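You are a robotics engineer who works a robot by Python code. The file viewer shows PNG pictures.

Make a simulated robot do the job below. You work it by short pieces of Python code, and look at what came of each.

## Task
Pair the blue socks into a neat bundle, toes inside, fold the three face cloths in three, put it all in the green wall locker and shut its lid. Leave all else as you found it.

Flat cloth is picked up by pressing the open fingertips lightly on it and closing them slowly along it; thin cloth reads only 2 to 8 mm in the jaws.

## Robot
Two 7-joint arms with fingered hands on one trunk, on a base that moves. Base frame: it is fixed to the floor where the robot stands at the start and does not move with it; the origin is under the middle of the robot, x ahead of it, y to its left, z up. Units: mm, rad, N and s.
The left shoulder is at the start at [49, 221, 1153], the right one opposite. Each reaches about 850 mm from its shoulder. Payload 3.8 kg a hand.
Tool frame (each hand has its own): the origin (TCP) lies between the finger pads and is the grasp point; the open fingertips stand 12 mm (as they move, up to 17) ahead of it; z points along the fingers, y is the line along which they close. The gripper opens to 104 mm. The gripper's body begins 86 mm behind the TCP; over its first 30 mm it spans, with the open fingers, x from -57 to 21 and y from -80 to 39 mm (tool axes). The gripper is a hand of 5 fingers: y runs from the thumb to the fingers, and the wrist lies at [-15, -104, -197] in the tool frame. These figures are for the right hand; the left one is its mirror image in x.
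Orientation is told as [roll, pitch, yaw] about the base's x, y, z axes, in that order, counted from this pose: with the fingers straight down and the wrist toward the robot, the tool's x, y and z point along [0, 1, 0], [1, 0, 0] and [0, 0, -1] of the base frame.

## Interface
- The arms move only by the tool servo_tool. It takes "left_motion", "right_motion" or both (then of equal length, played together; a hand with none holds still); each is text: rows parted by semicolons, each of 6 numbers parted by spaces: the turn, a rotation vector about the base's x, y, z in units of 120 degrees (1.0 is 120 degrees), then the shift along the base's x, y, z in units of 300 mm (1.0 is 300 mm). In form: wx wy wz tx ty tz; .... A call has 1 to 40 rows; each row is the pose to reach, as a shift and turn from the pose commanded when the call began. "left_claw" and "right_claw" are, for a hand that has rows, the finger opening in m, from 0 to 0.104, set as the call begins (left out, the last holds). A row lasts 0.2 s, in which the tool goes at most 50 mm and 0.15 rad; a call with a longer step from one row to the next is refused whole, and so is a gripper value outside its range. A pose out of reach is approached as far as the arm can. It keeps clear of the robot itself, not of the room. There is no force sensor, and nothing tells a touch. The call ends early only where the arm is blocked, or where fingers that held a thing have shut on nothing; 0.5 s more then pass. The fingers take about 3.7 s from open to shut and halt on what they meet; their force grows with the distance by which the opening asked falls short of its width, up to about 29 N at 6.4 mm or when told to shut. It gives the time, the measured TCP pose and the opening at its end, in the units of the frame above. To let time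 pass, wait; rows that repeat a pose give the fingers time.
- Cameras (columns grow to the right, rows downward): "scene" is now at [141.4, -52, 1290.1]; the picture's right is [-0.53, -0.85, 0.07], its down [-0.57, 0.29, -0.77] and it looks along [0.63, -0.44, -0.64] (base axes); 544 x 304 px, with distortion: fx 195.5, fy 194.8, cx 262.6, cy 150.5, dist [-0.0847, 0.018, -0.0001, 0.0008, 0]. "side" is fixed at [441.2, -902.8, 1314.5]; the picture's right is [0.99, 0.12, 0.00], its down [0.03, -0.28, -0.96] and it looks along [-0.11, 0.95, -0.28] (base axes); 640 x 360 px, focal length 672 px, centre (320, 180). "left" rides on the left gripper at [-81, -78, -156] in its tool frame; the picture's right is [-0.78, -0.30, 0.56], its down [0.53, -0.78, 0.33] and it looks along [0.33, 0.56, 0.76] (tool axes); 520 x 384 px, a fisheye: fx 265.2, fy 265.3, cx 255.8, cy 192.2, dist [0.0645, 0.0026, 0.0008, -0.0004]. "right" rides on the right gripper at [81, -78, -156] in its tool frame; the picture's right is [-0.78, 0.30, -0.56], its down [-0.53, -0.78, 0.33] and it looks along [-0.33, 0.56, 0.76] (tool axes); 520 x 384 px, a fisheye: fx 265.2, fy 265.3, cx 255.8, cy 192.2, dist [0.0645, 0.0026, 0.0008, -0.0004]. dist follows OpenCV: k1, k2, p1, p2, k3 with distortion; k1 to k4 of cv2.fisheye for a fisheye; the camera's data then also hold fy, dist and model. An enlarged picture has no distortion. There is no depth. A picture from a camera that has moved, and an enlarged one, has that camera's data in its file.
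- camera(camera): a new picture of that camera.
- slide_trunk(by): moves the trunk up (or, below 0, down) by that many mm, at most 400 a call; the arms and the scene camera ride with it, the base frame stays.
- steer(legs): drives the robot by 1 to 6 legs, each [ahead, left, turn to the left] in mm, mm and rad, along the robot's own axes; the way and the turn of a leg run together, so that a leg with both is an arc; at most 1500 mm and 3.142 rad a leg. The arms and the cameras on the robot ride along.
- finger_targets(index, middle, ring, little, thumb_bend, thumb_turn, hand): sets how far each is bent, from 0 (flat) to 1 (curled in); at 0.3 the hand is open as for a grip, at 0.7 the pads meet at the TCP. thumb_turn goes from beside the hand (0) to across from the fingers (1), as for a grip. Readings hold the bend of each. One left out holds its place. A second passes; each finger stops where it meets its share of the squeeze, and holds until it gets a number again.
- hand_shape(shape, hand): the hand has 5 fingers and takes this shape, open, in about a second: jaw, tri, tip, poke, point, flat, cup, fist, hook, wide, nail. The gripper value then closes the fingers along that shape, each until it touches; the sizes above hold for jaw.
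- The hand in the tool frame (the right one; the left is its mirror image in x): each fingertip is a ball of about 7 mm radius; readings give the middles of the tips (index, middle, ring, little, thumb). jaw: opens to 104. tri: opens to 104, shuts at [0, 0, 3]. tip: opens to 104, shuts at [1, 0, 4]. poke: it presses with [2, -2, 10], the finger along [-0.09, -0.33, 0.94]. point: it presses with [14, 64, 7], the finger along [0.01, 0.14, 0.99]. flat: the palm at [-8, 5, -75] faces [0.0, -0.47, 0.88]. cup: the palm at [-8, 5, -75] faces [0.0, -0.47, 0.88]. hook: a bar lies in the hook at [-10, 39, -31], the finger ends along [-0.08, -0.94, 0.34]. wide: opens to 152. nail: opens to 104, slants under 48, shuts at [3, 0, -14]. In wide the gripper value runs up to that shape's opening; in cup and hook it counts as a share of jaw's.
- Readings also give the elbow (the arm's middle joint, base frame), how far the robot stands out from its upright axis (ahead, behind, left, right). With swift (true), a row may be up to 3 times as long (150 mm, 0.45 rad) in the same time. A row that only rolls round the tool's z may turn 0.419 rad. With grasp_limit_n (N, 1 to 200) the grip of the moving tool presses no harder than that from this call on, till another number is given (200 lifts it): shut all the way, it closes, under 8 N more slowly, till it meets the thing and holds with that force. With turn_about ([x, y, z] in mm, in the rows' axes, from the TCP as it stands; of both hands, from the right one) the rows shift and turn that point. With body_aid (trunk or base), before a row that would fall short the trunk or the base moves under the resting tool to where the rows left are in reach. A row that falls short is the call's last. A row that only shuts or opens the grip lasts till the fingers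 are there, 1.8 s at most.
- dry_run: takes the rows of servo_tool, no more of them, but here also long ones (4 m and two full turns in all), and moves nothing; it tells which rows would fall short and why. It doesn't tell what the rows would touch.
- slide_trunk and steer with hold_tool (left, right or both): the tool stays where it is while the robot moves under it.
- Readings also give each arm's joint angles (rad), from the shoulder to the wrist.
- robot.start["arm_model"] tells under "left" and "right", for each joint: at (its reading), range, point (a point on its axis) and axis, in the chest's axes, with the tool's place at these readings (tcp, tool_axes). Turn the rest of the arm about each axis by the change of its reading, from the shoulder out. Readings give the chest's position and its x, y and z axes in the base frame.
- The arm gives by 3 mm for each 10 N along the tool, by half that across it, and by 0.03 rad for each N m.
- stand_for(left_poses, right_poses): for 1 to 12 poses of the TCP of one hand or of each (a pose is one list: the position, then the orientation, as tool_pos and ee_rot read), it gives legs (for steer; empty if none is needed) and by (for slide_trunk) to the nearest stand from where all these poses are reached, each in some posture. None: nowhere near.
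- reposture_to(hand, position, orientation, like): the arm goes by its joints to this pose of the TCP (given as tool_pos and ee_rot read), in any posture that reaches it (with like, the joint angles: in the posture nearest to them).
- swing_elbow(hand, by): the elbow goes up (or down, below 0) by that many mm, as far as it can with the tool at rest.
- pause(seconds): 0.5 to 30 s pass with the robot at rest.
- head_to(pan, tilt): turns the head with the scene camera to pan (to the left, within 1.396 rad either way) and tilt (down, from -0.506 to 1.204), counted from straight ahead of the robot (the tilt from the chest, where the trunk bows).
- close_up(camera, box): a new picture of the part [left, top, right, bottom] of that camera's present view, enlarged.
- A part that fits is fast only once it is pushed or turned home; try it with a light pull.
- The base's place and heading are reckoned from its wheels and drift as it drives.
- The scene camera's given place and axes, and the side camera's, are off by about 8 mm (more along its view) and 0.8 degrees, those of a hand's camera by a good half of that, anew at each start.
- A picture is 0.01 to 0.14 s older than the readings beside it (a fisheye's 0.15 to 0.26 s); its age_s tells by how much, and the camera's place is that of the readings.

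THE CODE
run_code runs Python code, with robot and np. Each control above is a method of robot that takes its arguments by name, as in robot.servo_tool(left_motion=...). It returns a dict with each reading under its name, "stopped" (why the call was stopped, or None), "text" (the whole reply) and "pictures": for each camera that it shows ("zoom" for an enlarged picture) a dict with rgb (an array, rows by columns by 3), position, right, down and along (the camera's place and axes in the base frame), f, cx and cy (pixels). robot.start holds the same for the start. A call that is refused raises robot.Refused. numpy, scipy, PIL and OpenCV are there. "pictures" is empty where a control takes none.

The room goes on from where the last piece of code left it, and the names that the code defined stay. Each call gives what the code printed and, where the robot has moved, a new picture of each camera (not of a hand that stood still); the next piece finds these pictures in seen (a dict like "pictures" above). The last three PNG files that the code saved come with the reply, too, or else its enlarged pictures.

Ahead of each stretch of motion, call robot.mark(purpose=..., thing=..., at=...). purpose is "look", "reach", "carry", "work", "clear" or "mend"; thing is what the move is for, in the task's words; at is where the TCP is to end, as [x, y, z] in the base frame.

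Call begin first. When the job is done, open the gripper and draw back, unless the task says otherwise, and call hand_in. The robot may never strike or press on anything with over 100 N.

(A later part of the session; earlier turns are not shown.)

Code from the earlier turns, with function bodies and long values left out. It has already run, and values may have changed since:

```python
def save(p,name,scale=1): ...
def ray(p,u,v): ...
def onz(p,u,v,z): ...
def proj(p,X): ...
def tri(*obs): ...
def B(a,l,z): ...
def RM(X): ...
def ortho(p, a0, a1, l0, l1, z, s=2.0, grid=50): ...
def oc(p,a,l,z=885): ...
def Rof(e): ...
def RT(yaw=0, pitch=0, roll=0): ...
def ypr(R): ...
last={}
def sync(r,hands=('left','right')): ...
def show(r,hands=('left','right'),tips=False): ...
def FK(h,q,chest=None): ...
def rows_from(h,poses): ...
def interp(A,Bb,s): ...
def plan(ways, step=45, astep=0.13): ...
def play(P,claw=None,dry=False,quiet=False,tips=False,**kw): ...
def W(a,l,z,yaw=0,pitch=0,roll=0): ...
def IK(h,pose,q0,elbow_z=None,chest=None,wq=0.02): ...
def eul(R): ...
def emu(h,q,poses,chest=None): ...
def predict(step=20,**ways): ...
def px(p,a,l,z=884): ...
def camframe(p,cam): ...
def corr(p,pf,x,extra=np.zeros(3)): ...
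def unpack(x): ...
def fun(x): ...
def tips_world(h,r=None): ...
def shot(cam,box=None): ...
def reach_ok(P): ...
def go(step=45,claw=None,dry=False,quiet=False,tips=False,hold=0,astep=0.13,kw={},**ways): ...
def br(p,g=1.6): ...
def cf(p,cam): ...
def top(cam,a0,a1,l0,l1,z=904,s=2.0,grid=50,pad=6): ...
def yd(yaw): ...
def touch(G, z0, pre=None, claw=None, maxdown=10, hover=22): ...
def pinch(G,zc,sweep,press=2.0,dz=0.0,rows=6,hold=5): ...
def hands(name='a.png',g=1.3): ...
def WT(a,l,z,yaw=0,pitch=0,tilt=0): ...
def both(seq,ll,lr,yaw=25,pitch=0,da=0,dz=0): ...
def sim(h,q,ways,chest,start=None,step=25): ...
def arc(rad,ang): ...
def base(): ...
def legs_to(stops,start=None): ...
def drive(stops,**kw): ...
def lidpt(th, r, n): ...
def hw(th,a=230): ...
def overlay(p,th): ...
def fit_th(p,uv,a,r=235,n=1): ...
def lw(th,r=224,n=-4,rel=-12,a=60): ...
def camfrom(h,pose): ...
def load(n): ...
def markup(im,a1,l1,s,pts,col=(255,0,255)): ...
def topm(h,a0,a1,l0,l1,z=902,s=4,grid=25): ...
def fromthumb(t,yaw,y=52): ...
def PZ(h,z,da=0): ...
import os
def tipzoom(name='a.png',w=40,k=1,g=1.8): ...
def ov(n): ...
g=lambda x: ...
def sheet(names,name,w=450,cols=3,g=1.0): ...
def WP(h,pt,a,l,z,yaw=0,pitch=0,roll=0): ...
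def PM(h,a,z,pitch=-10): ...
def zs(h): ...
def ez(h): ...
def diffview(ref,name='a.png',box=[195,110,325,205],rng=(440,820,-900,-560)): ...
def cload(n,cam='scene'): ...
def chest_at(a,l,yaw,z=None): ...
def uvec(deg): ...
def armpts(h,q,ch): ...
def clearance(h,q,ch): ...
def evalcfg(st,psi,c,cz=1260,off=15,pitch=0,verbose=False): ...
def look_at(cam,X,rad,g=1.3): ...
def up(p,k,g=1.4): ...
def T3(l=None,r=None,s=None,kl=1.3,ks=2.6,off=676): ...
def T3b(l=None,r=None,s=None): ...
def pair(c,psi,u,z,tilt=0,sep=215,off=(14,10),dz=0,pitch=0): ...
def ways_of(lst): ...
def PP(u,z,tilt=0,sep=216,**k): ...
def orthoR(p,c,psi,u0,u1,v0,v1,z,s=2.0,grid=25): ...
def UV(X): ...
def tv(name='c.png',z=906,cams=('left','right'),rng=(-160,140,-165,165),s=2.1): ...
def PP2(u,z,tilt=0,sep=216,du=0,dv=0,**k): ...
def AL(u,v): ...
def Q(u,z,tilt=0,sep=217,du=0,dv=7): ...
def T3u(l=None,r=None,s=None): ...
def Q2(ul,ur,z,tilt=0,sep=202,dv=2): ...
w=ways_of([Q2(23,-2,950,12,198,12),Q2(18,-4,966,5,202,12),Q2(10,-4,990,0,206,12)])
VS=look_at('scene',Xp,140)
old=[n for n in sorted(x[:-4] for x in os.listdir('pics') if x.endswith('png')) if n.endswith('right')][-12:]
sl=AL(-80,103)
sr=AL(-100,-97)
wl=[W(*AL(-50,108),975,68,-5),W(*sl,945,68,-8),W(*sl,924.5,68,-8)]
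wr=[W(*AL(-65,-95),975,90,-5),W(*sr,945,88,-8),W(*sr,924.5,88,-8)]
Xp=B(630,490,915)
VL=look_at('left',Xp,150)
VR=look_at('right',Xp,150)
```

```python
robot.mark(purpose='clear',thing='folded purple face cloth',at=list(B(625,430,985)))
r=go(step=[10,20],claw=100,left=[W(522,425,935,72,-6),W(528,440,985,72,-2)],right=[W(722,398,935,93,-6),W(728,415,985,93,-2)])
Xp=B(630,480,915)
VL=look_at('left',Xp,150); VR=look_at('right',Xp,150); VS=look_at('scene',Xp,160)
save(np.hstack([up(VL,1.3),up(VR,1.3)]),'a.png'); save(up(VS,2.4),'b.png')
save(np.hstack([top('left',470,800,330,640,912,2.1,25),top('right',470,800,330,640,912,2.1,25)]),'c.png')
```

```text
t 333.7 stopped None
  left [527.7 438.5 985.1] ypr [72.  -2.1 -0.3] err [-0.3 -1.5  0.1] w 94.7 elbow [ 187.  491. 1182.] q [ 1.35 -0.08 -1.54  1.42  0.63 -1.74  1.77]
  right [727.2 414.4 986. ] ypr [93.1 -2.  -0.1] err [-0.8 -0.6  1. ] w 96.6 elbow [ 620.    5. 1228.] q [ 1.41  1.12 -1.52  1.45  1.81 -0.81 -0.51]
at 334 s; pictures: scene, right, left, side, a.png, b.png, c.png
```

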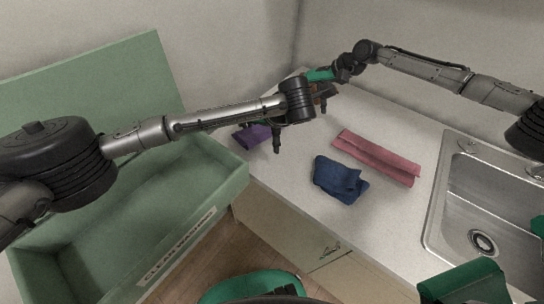

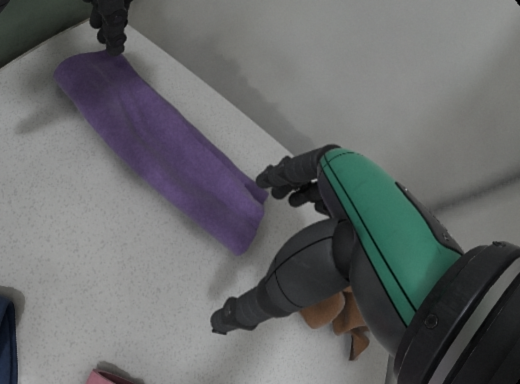

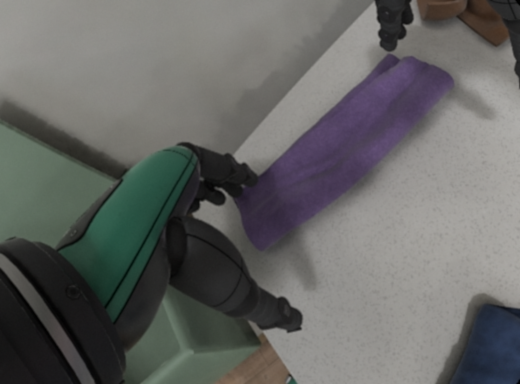

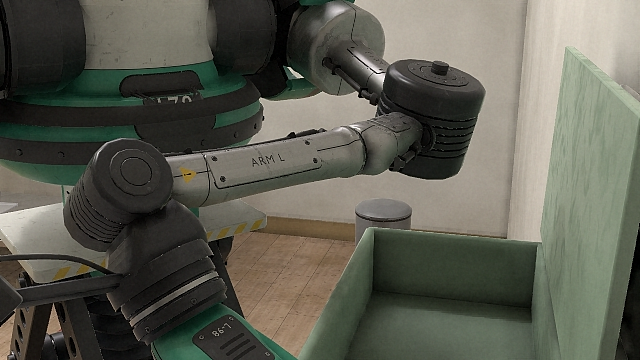

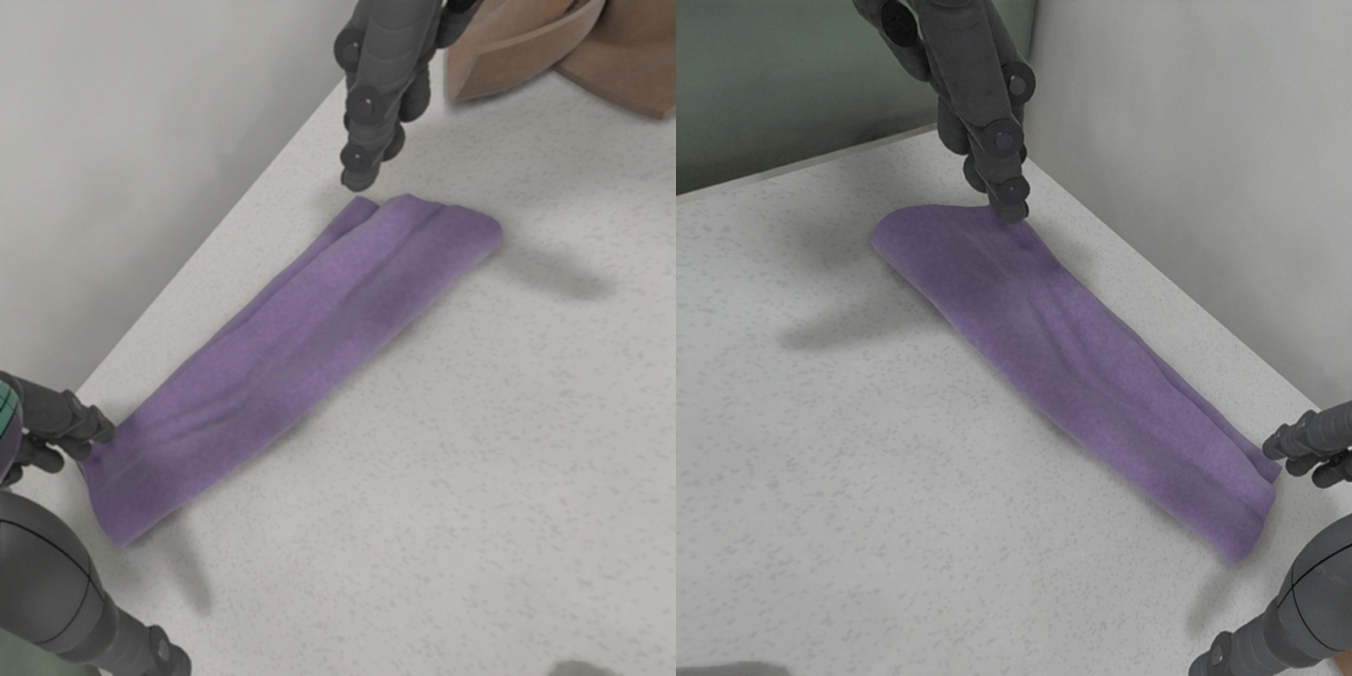

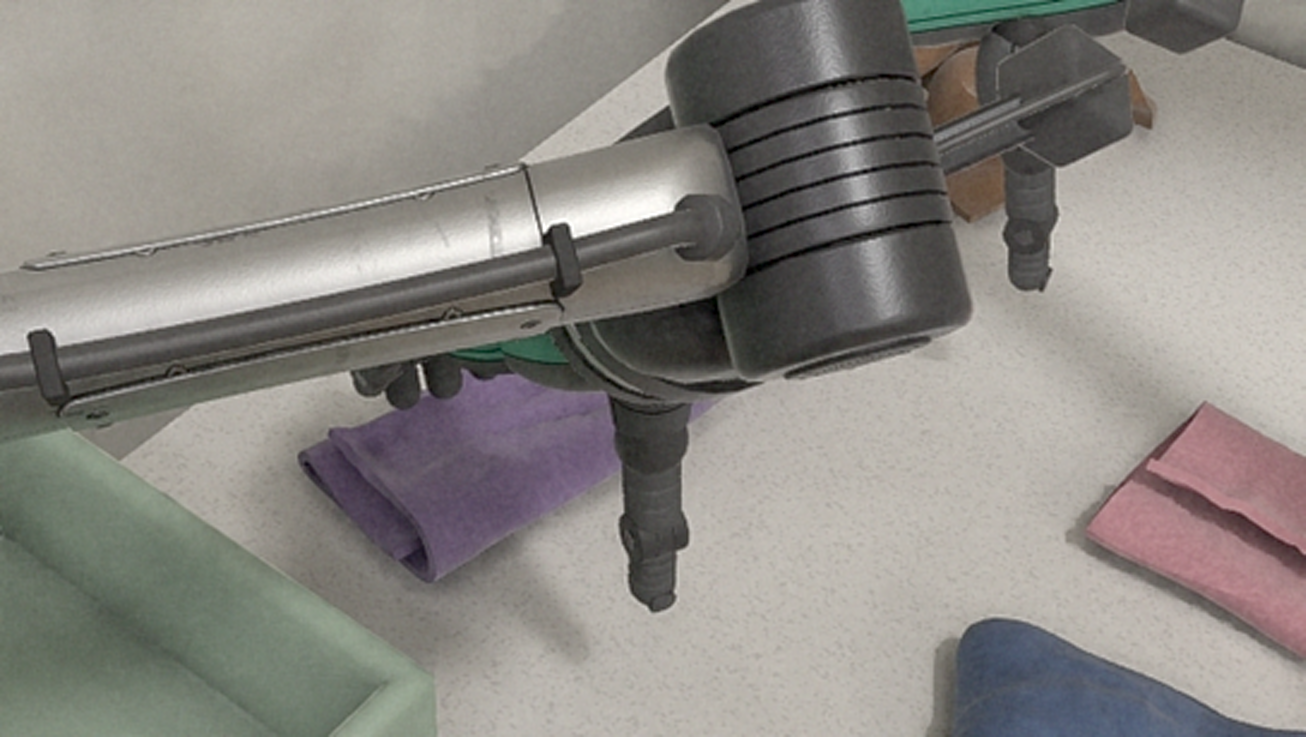

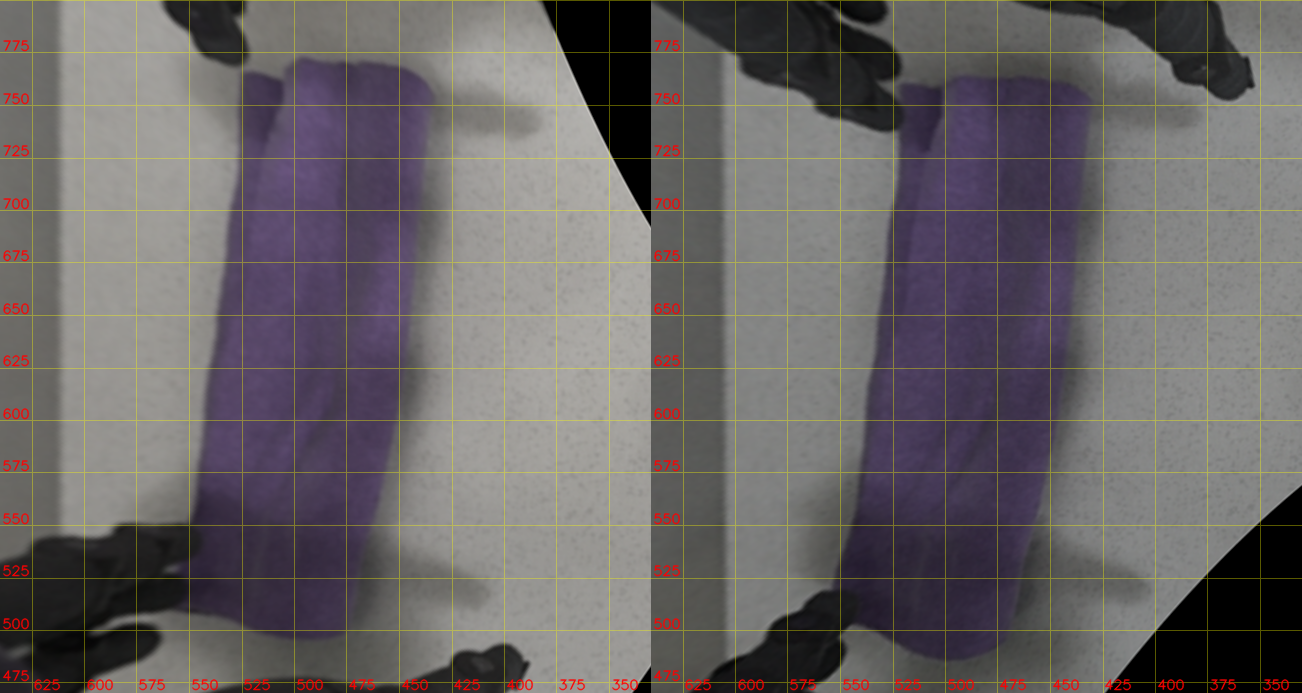

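```python
robot.mark(purpose='work',thing='folded purple face cloth',at=list(B(630,499,924)))
wl=[W(528,425,950,72,-6),W(528,428,924.5,73,-8)]
wr=[W(726,392,950,93,-6),W(725,396,924.5,93,-8)]
r=go(step=[6,6],claw=24,quiet=True,left=wl,right=wr)
r=go(step=15,left=[W(532,499,924.5,77,-8)],right=[W(729,497,924.5,97,-8)])
r=go(step=[12,25],claw={'left':50,'right':44},left=[W(530,478,938,76,-6),W(500,455,1040,68,-8)],right=[W(729,476,938,96,-6),W(760,440,1030,60,-6)])
Xp=B(640,560,915)
VL=look_at('left',Xp,150); VS=look_at('scene',Xp,160)
Xb=B(920,470,915); VR=look_at('right',Xb,135); VS2=look_at('scene',Xb,140)
save(np.hstack([up(VL,1.3),up(VR,1.3)]),'a.png'); save(np.vstack([up(VS,1.6),up(VS2,1.6)]),'b.png')
save(np.hstack([top('left',470,800,330,640,912,2.1,25),top('right',770,1100,330,640,908,2.1,25)]),'c.png')
```

```text
t 338.6 stopped None
  left [531.6 497.3 925. ] ypr [77.  -8.1 -0.1] err [-0.4 -1.7  0.5] w 23.7 elbow [ 180.  484. 1150.] q [ 1.23 -0.08 -1.59  1.25  0.44 -1.64  1.79]
  right [728.2 495.6 925.1] ypr [96.9 -8.1 -0. ] err [-0.8 -1.4  0.6] w 24.1 elbow [ 609.   85. 1186.] q [ 1.27  0.82 -1.45  1.07  2.   -0.7  -0.84]
t 340.8 stopped None
  left [ 499.2  453.6 1041.1] ypr [68.  -8.  -0.1] err [-0.8 -1.4  1.1] w 48.5 elbow [ 162.  519. 1195.] q [ 1.38  0.04 -1.48  1.66  0.57 -1.84  1.7 ]
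  right [ 759.   438.6 1030.2] ypr [59.9 -6.3  0.2] err [-1.  -1.4  0.2] w 42.5 elbow [ 621.    8. 1254.] q [ 1.61  1.11 -1.69  1.58  1.23 -0.75  0.51]
at 341 s; pictures: scene, right, left, side, a.png, b.png, c.png
```

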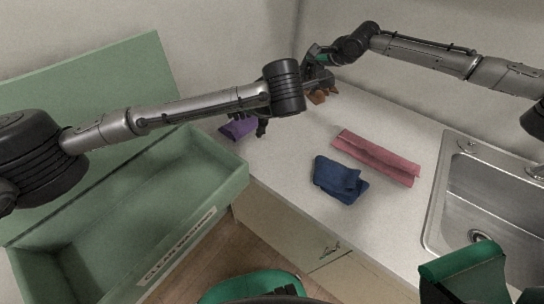

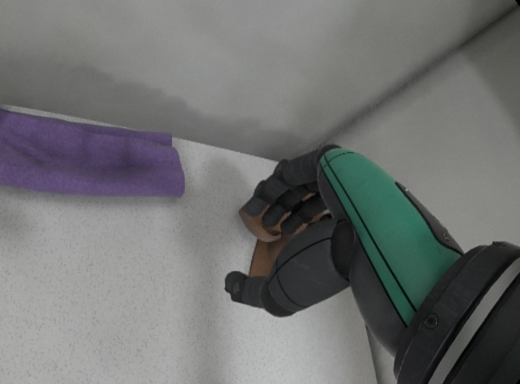

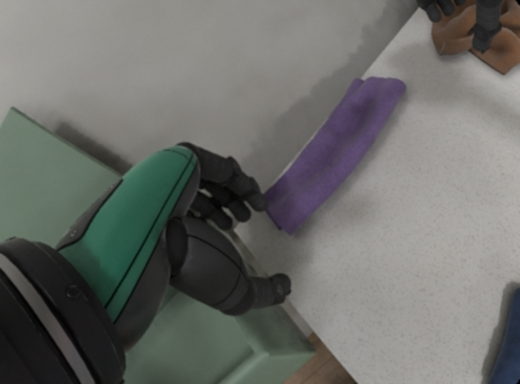

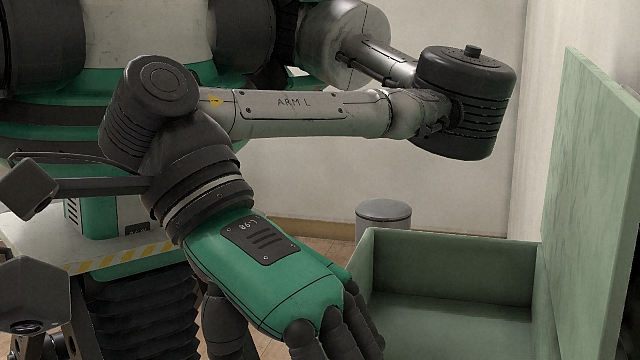

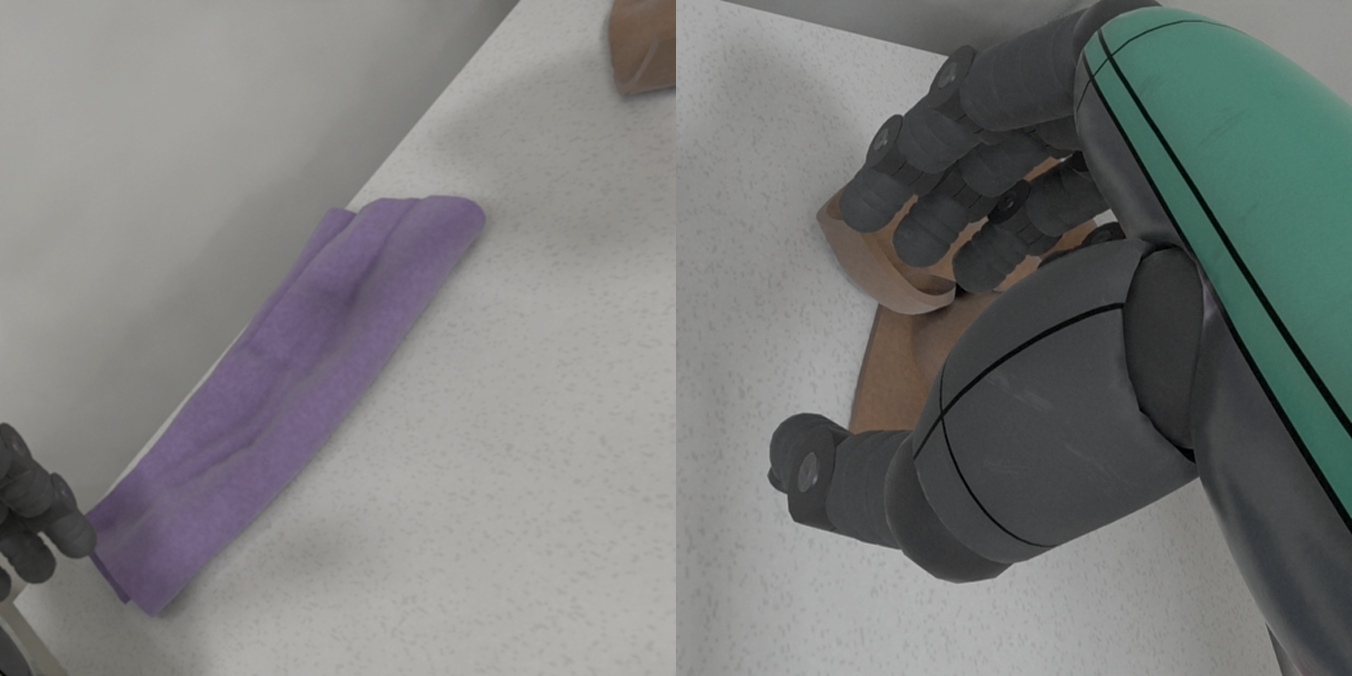

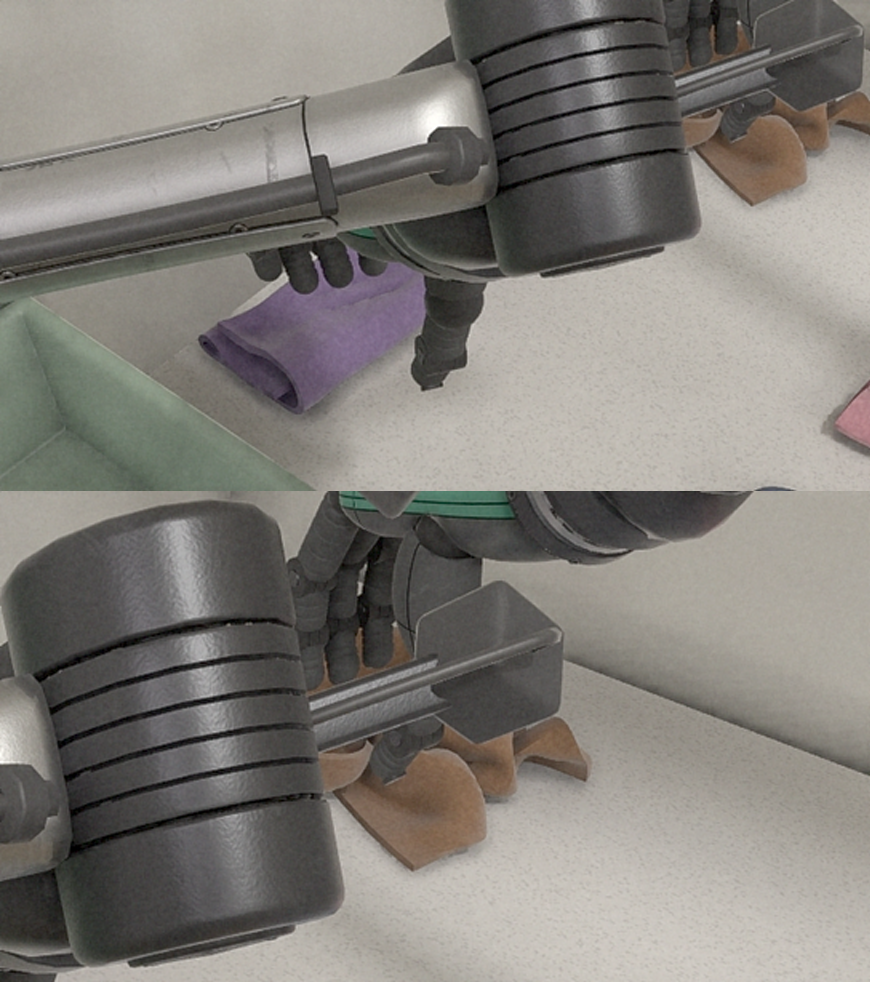

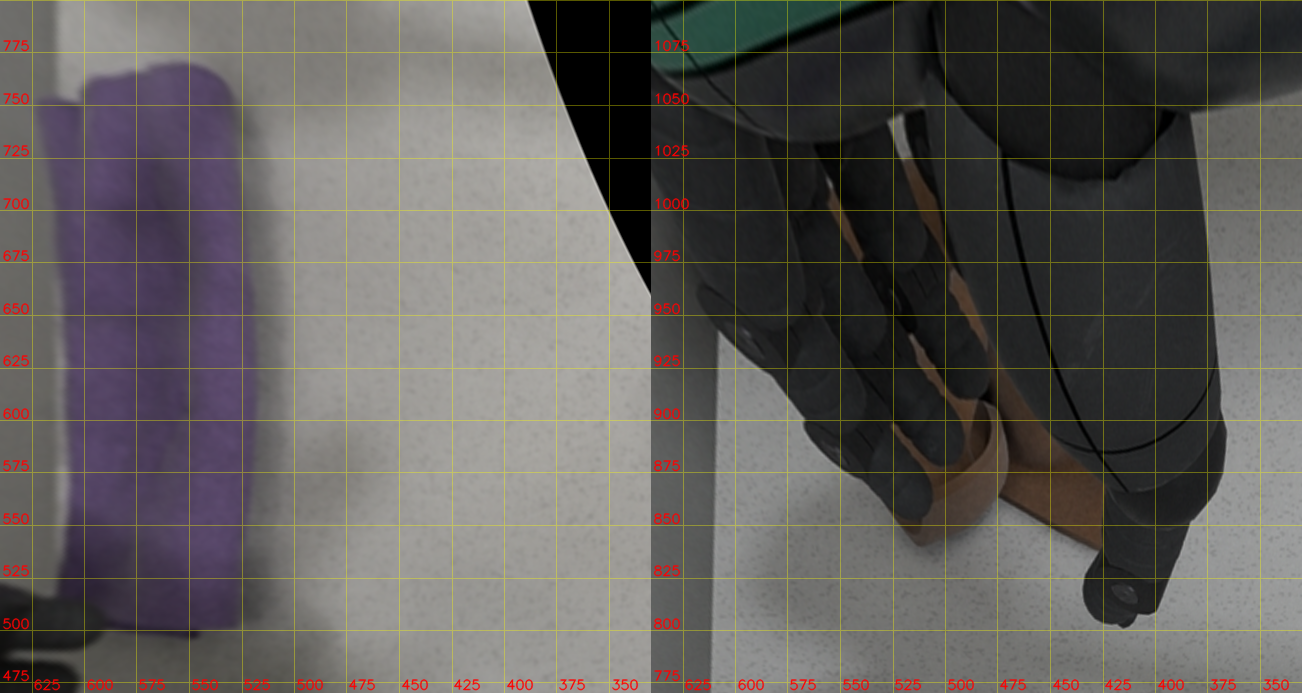

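```python
for yw in (-20,-5,10):
    cr=fromthumb((836,441),yw,30)
    print(yw,cr.round())
    predict(right=[W(820,435,1000,20,-4),W(*cr,950,yw,-1.5),W(*cr,920,yw,-1.5)])
    go(step=35,dry=True,right=[W(820,435,1000,20,-4),W(*cr,950,yw,-1.5),W(*cr,920,yw,-1.5)])
```

```text
-20 [864. 431.]
right end q [ 1.41  0.39 -1.69  0.48  0.96 -1.23  1.57] elbow [ 562.  201. 1197.] min z 1197.0 l range 16.0 201.0 max q2 1.08 q6 -1.3 q4 1.55
13 rows: every row is in reach
-5 [866. 438.]
right end q [ 1.42  0.54 -1.71  0.72  0.94 -1.11  1.45] elbow [ 586.  165. 1204.] min z 1204.0 l range 16.0 165.0 max q2 1.08 q6 -1.17 q4 1.55
11 rows: every row is in reach
10 [866. 446.]
right end q [ 1.43  0.63 -1.72  0.83  0.97 -0.96  1.25] elbow [ 597.  142. 1207.] min z 1207.0 l range 16.0 142.0 max q2 1.08 q6 -1.08 q4 1.55
9 rows: every row is in reach
at 341 s; pictures: scene, side
```

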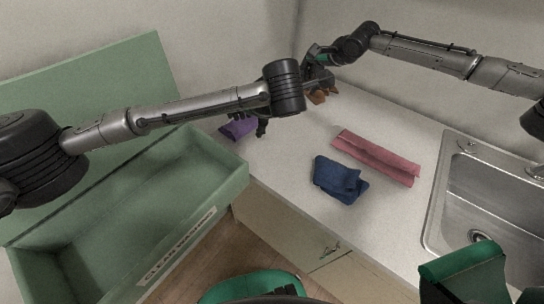

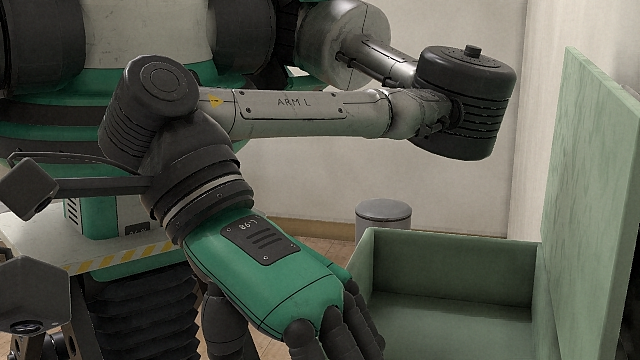

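```python
YW=-10; cr=fromthumb((835,441),YW,30)
robot.mark(purpose='reach',thing='brown face cloth',at=list(B(*cr,921)))
r=go(step=[40,30],claw={'right':47},right=[W(825,435,1005,18,-4),W(*cr,952,YW,-1.5)],left=[W(480,465,1045,66,-8),W(465,470,1045,64,-8)],tips=True)
save(np.hstack([topm('right',800,950,365,515,907,4.4),up(look_at('left',B(870,440,925),90),660/520)]),'a.png')
save(up(look_at('right',B(900,470,915),110),1.3),'b.png')
```

```text
t 343.4 stopped None
  right [863.3 434.8 952. ] ypr [-9.7 -1.4  0.1] err [-1.3 -1.   0. ] w 47.0 elbow [ 592.  161. 1220.] q [ 1.49  0.57 -1.73  0.78  0.96 -1.22  1.51]
    tips [[6.4, 31.4, 3.4], [-10.3, 31.1, 3.7], [-26.9, 31.2, -0.1], [-43.4, 33.0, -12.6], [-0.4, -31.3, 2.9]] [0.52, 0.52, 0.52, 0.52, 0.52, 1.0]
  left [ 464.8  468.2 1045.2] ypr [64.  -8.  -0.1] err [-0.2 -1.8  0.2] w 48.5 elbow [ 125.  546. 1192.] q [ 1.38  0.2  -1.46  1.85  0.57 -1.83  1.66]
    tips [[-6.1, 31.6, 4.3], [11.1, 32.2, 4.0], [27.7, 31.3, 1.0], [42.8, 35.4, -11.6], [0.1, -33.2, 3.0]] [0.51, 0.51, 0.51, 0.5, 0.51, 1.0]
at 343 s; pictures: scene, right, left, side, a.png, b.png
```

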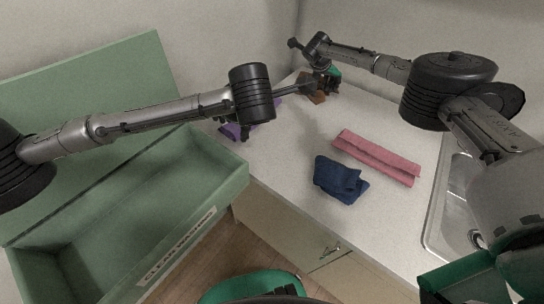

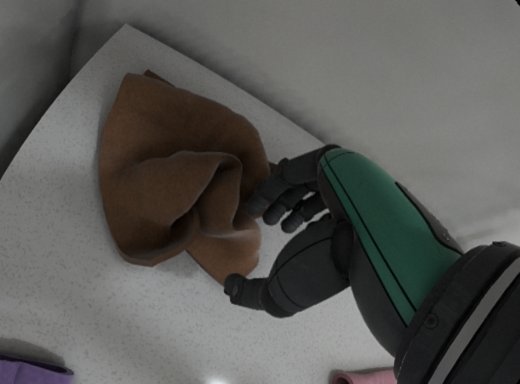

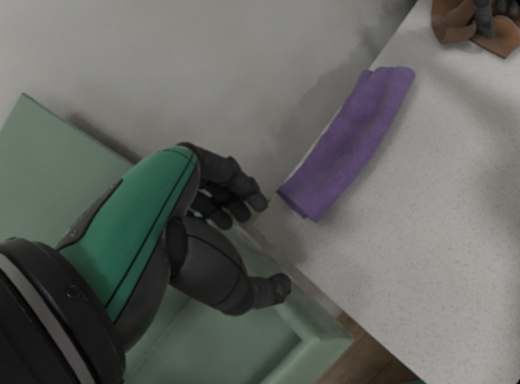

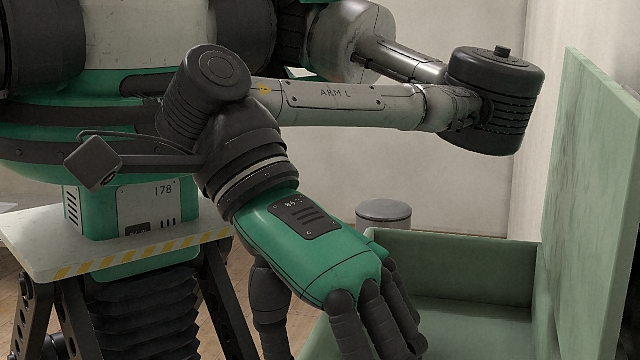

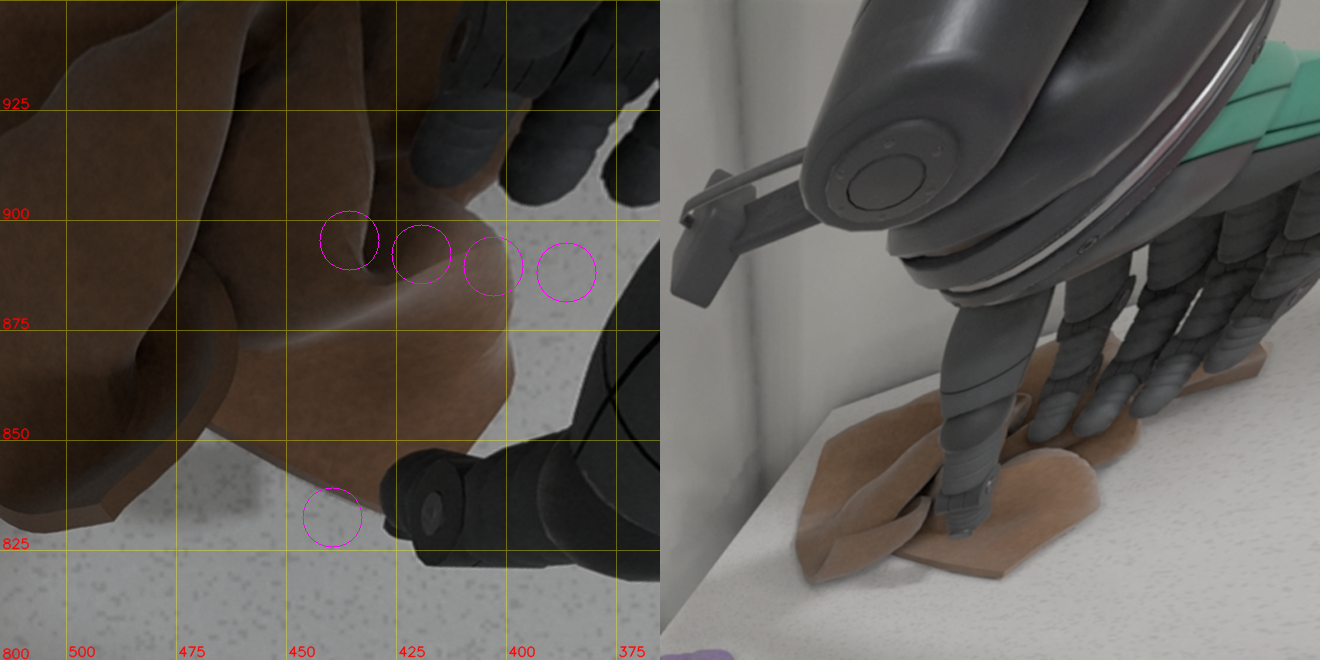

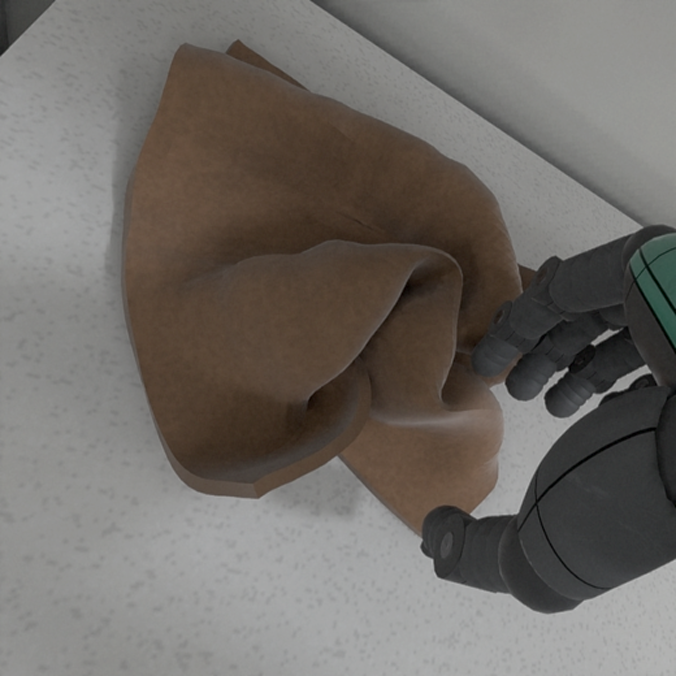

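```python
cr=fromthumb((831.5,440),YW,26)
G={'right':(cr[0],cr[1],YW,-2.5)}
r=go(step=6,claw=38,quiet=True,right=[W(*cr,940,YW,-2.5)])
zc=touch(G,{'right':922},hover=12)
print(np.array([RM(x) for x in tips_world('right')]).round(1))
save(np.hstack([up(look_at('right',B(860,435,915),65),1.3),up(look_at('left',B(860,435,920),65),1.3)]),'b.png')
```

```text
t 346.0 stopped None
  right [856.  434.8 922.2] ypr [-10.   -2.6   0. ] err [-1.1 -0.7  2.2] w 37.4 elbow [ 588.  163. 1206.] q [ 1.43  0.55 -1.73  0.78  0.92 -1.19  1.58]
    tips [[5.8, 26.7, 4.7], [-10.6, 26.2, 4.0], [-27.2, 27.5, -0.6], [-42.7, 28.4, -12.2], [0.4, -27.4, 3.1]] [0.55, 0.55, 0.55, 0.55, 0.56, 1.0]
[[883.5 435.8 918.7]
 [880.1 419.8 919.4]
 [878.3 403.3 924. ]
 [876.  387.9 935.7]
 [829.3 440.  917.9]]
at 346 s; pictures: scene, right, side, b.png
```

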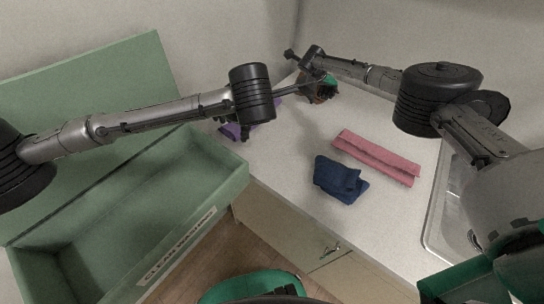

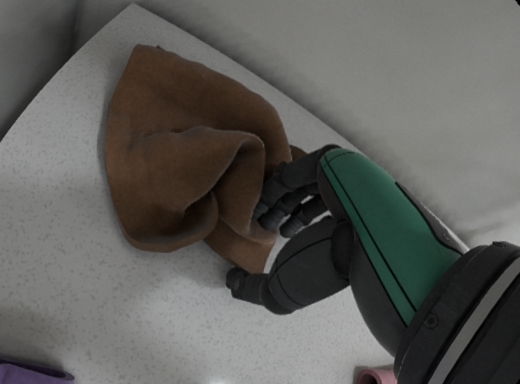

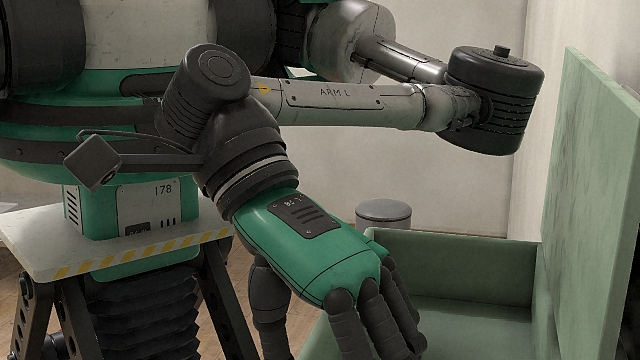

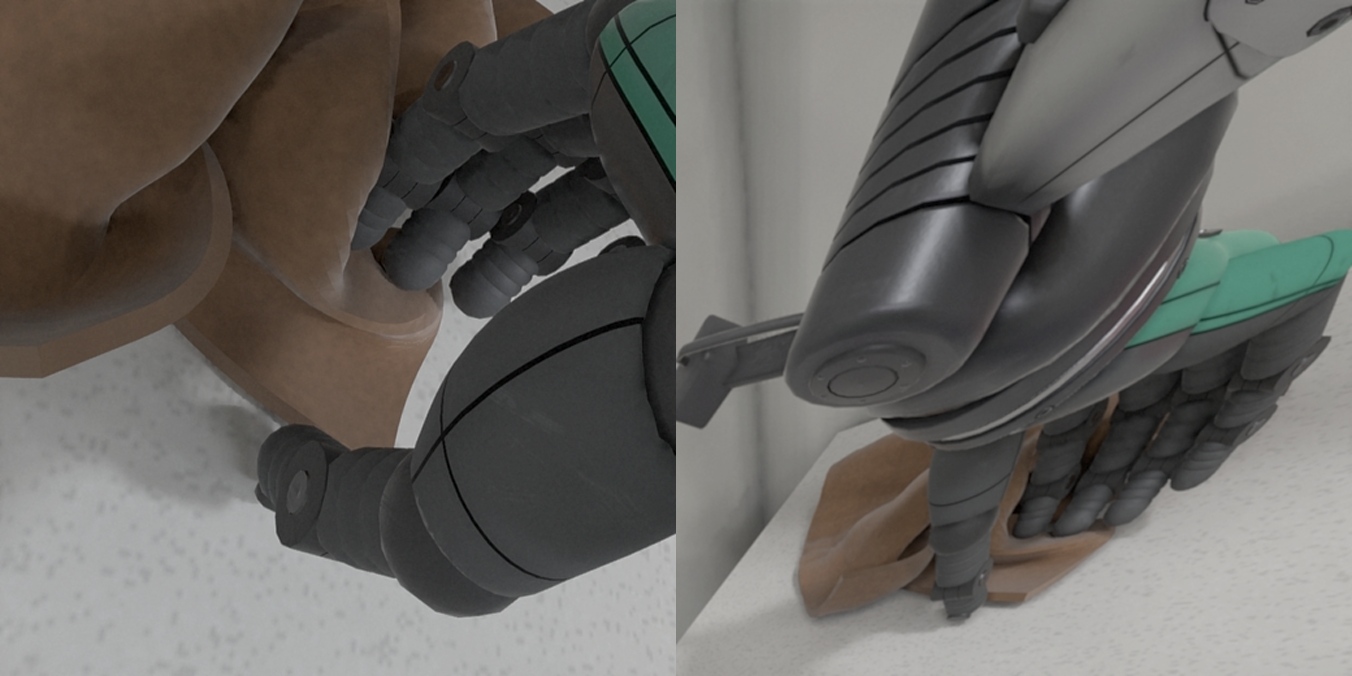

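```python
robot.mark(purpose='work',thing='brown face cloth',at=list(B(720,420,1270)))
r=pinch(G,zc,3,press=2.0,rows=4,hold=6)
wr=[W(850,430,960,YW,-3),W(825,420,1040,15,-8)]
r=go(step=[15,28],right=wr,tips=True)
save(np.hstack([up(look_at('right',B(870,450,960),130),1.3),up(look_at('left',B(860,440,970),130),1.3)]),'a.png')
save(up(look_at('scene',B(860,440,970),150),2.4),'b.png')
```

```text
t 349.7 stopped None
  right [858.4 435.5 923.9] ypr [-9.8 -2.6  0.1] err [-1.6  0.6  3.7] w 0.0 elbow [ 587.  165. 1206.] q [ 1.44  0.55 -1.73  0.76  0.92 -1.19  1.56]
    tips [[6.1, 7.8, 4.8], [-12.5, 4.7, 5.4], [-27.3, -0.4, 0.8], [-43.2, 2.4, -11.7], [-1.0, -11.3, 3.2]] [0.66, 0.7, 0.72, 0.72, 0.69, 1.0]
t 351.7 stopped None
  right [ 823.6  419.3 1040. ] ypr [15.2 -8.  -0.2] err [-1.4 -0.7  0. ] w 0.0 elbow [ 622.   52. 1261.] q [ 1.66  0.96 -1.73  1.46  0.84 -1.19  1.35]
    tips [[4.8, 7.8, 5.2], [-12.5, 4.7, 5.4], [-27.2, -1.5, 1.1], [-43.2, 2.4, -11.7], [0.4, -10.2, 3.8]] [0.66, 0.7, 0.72, 0.72, 0.69, 1.0]
at 352 s; pictures: scene, right, side, a.png, b.png
```

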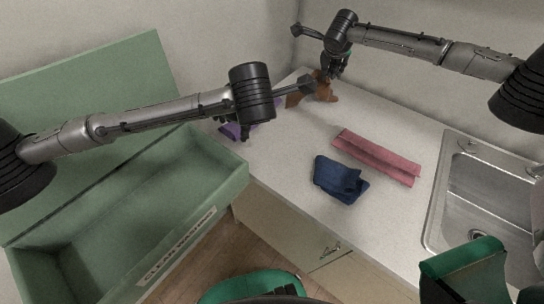

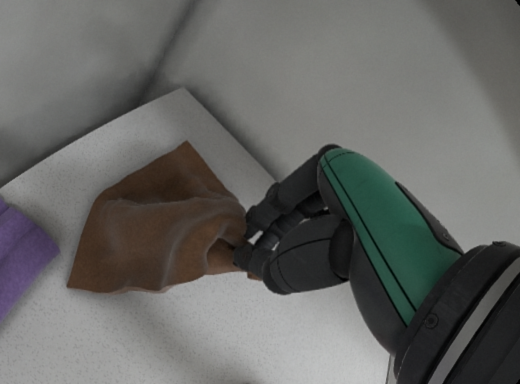

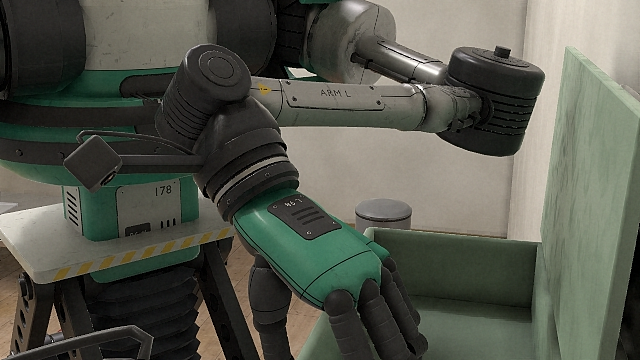

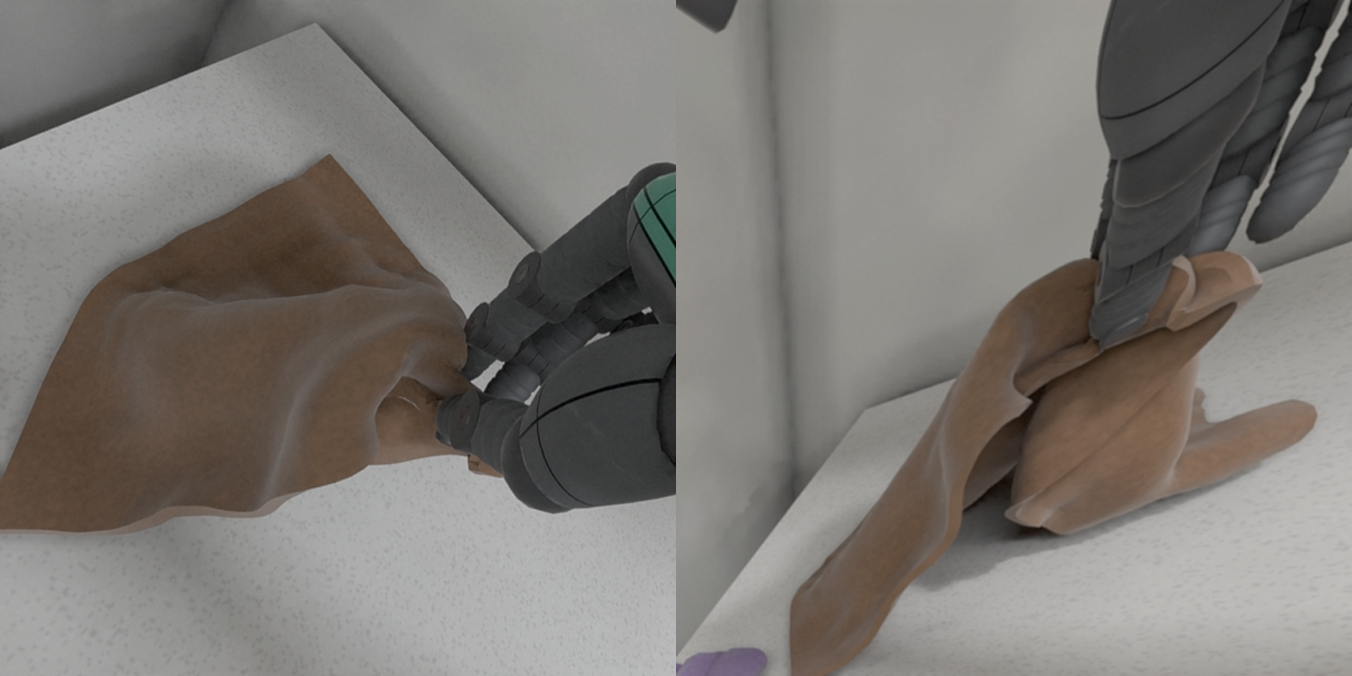

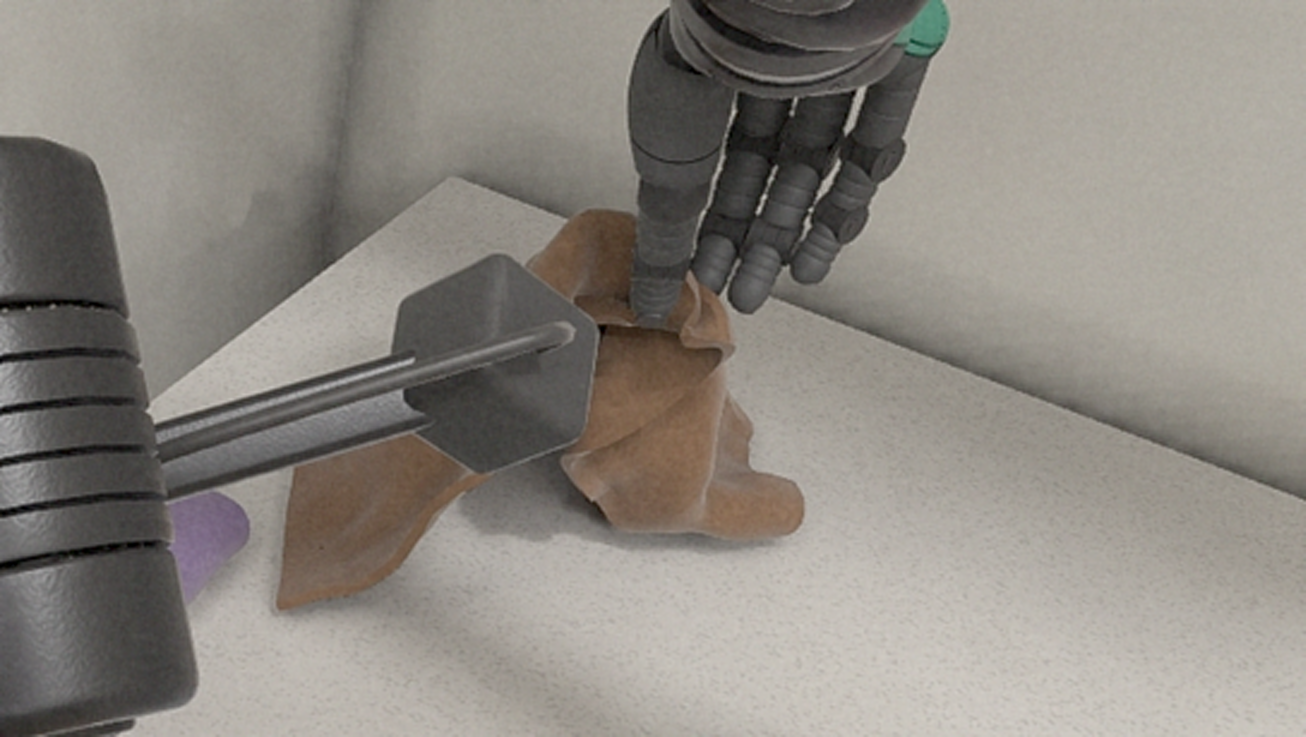

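```python
wr=[W(820,410,1130,35,-15),W(775,405,1215,65,-25),W(715,410,1240,90,-30)]
predict(right=wr)
r=go(step=32,astep=0.12,right=wr,tips=True)
r=robot.pause(seconds=0.8); last.update(r)
Xp=B(690,410,1080)
VL=look_at('left',Xp,190); VR=look_at('right',Xp,170); VS=look_at('scene',Xp,210)
save(np.hstack([up(VL,1.3),up(VR,1.3)]),'a.png'); save(up(VS,2.4),'b.png')
```

```text
right end q [ 1.81  1.39 -1.5   1.71  2.09 -0.72 -0.48] elbow [ 603.  -71. 1275.] min z 1265.0 l range -73.0 41.0 max q2 1.39 q6 -1.16 q4 1.75
t 354.8 stopped None
  right [ 713.7  409.4 1239.7] ypr [ 90.  -29.8   0. ] err [-1.3 -0.6 -0.3] w 0.0 elbow [ 602.  -72. 1275.] q [ 1.79  1.39 -1.48  1.71  2.08 -0.73 -0.47]
    tips [[5.1, 11.4, 6.3], [-12.9, 1.5, 4.1], [-27.2, -1.5, 1.1], [-43.2, 2.4, -11.7], [5.9, -7.6, 3.2]] [0.64, 0.71, 0.72, 0.72, 0.7, 0.99]
at 356 s; pictures: scene, right, side, a.png, b.png
```

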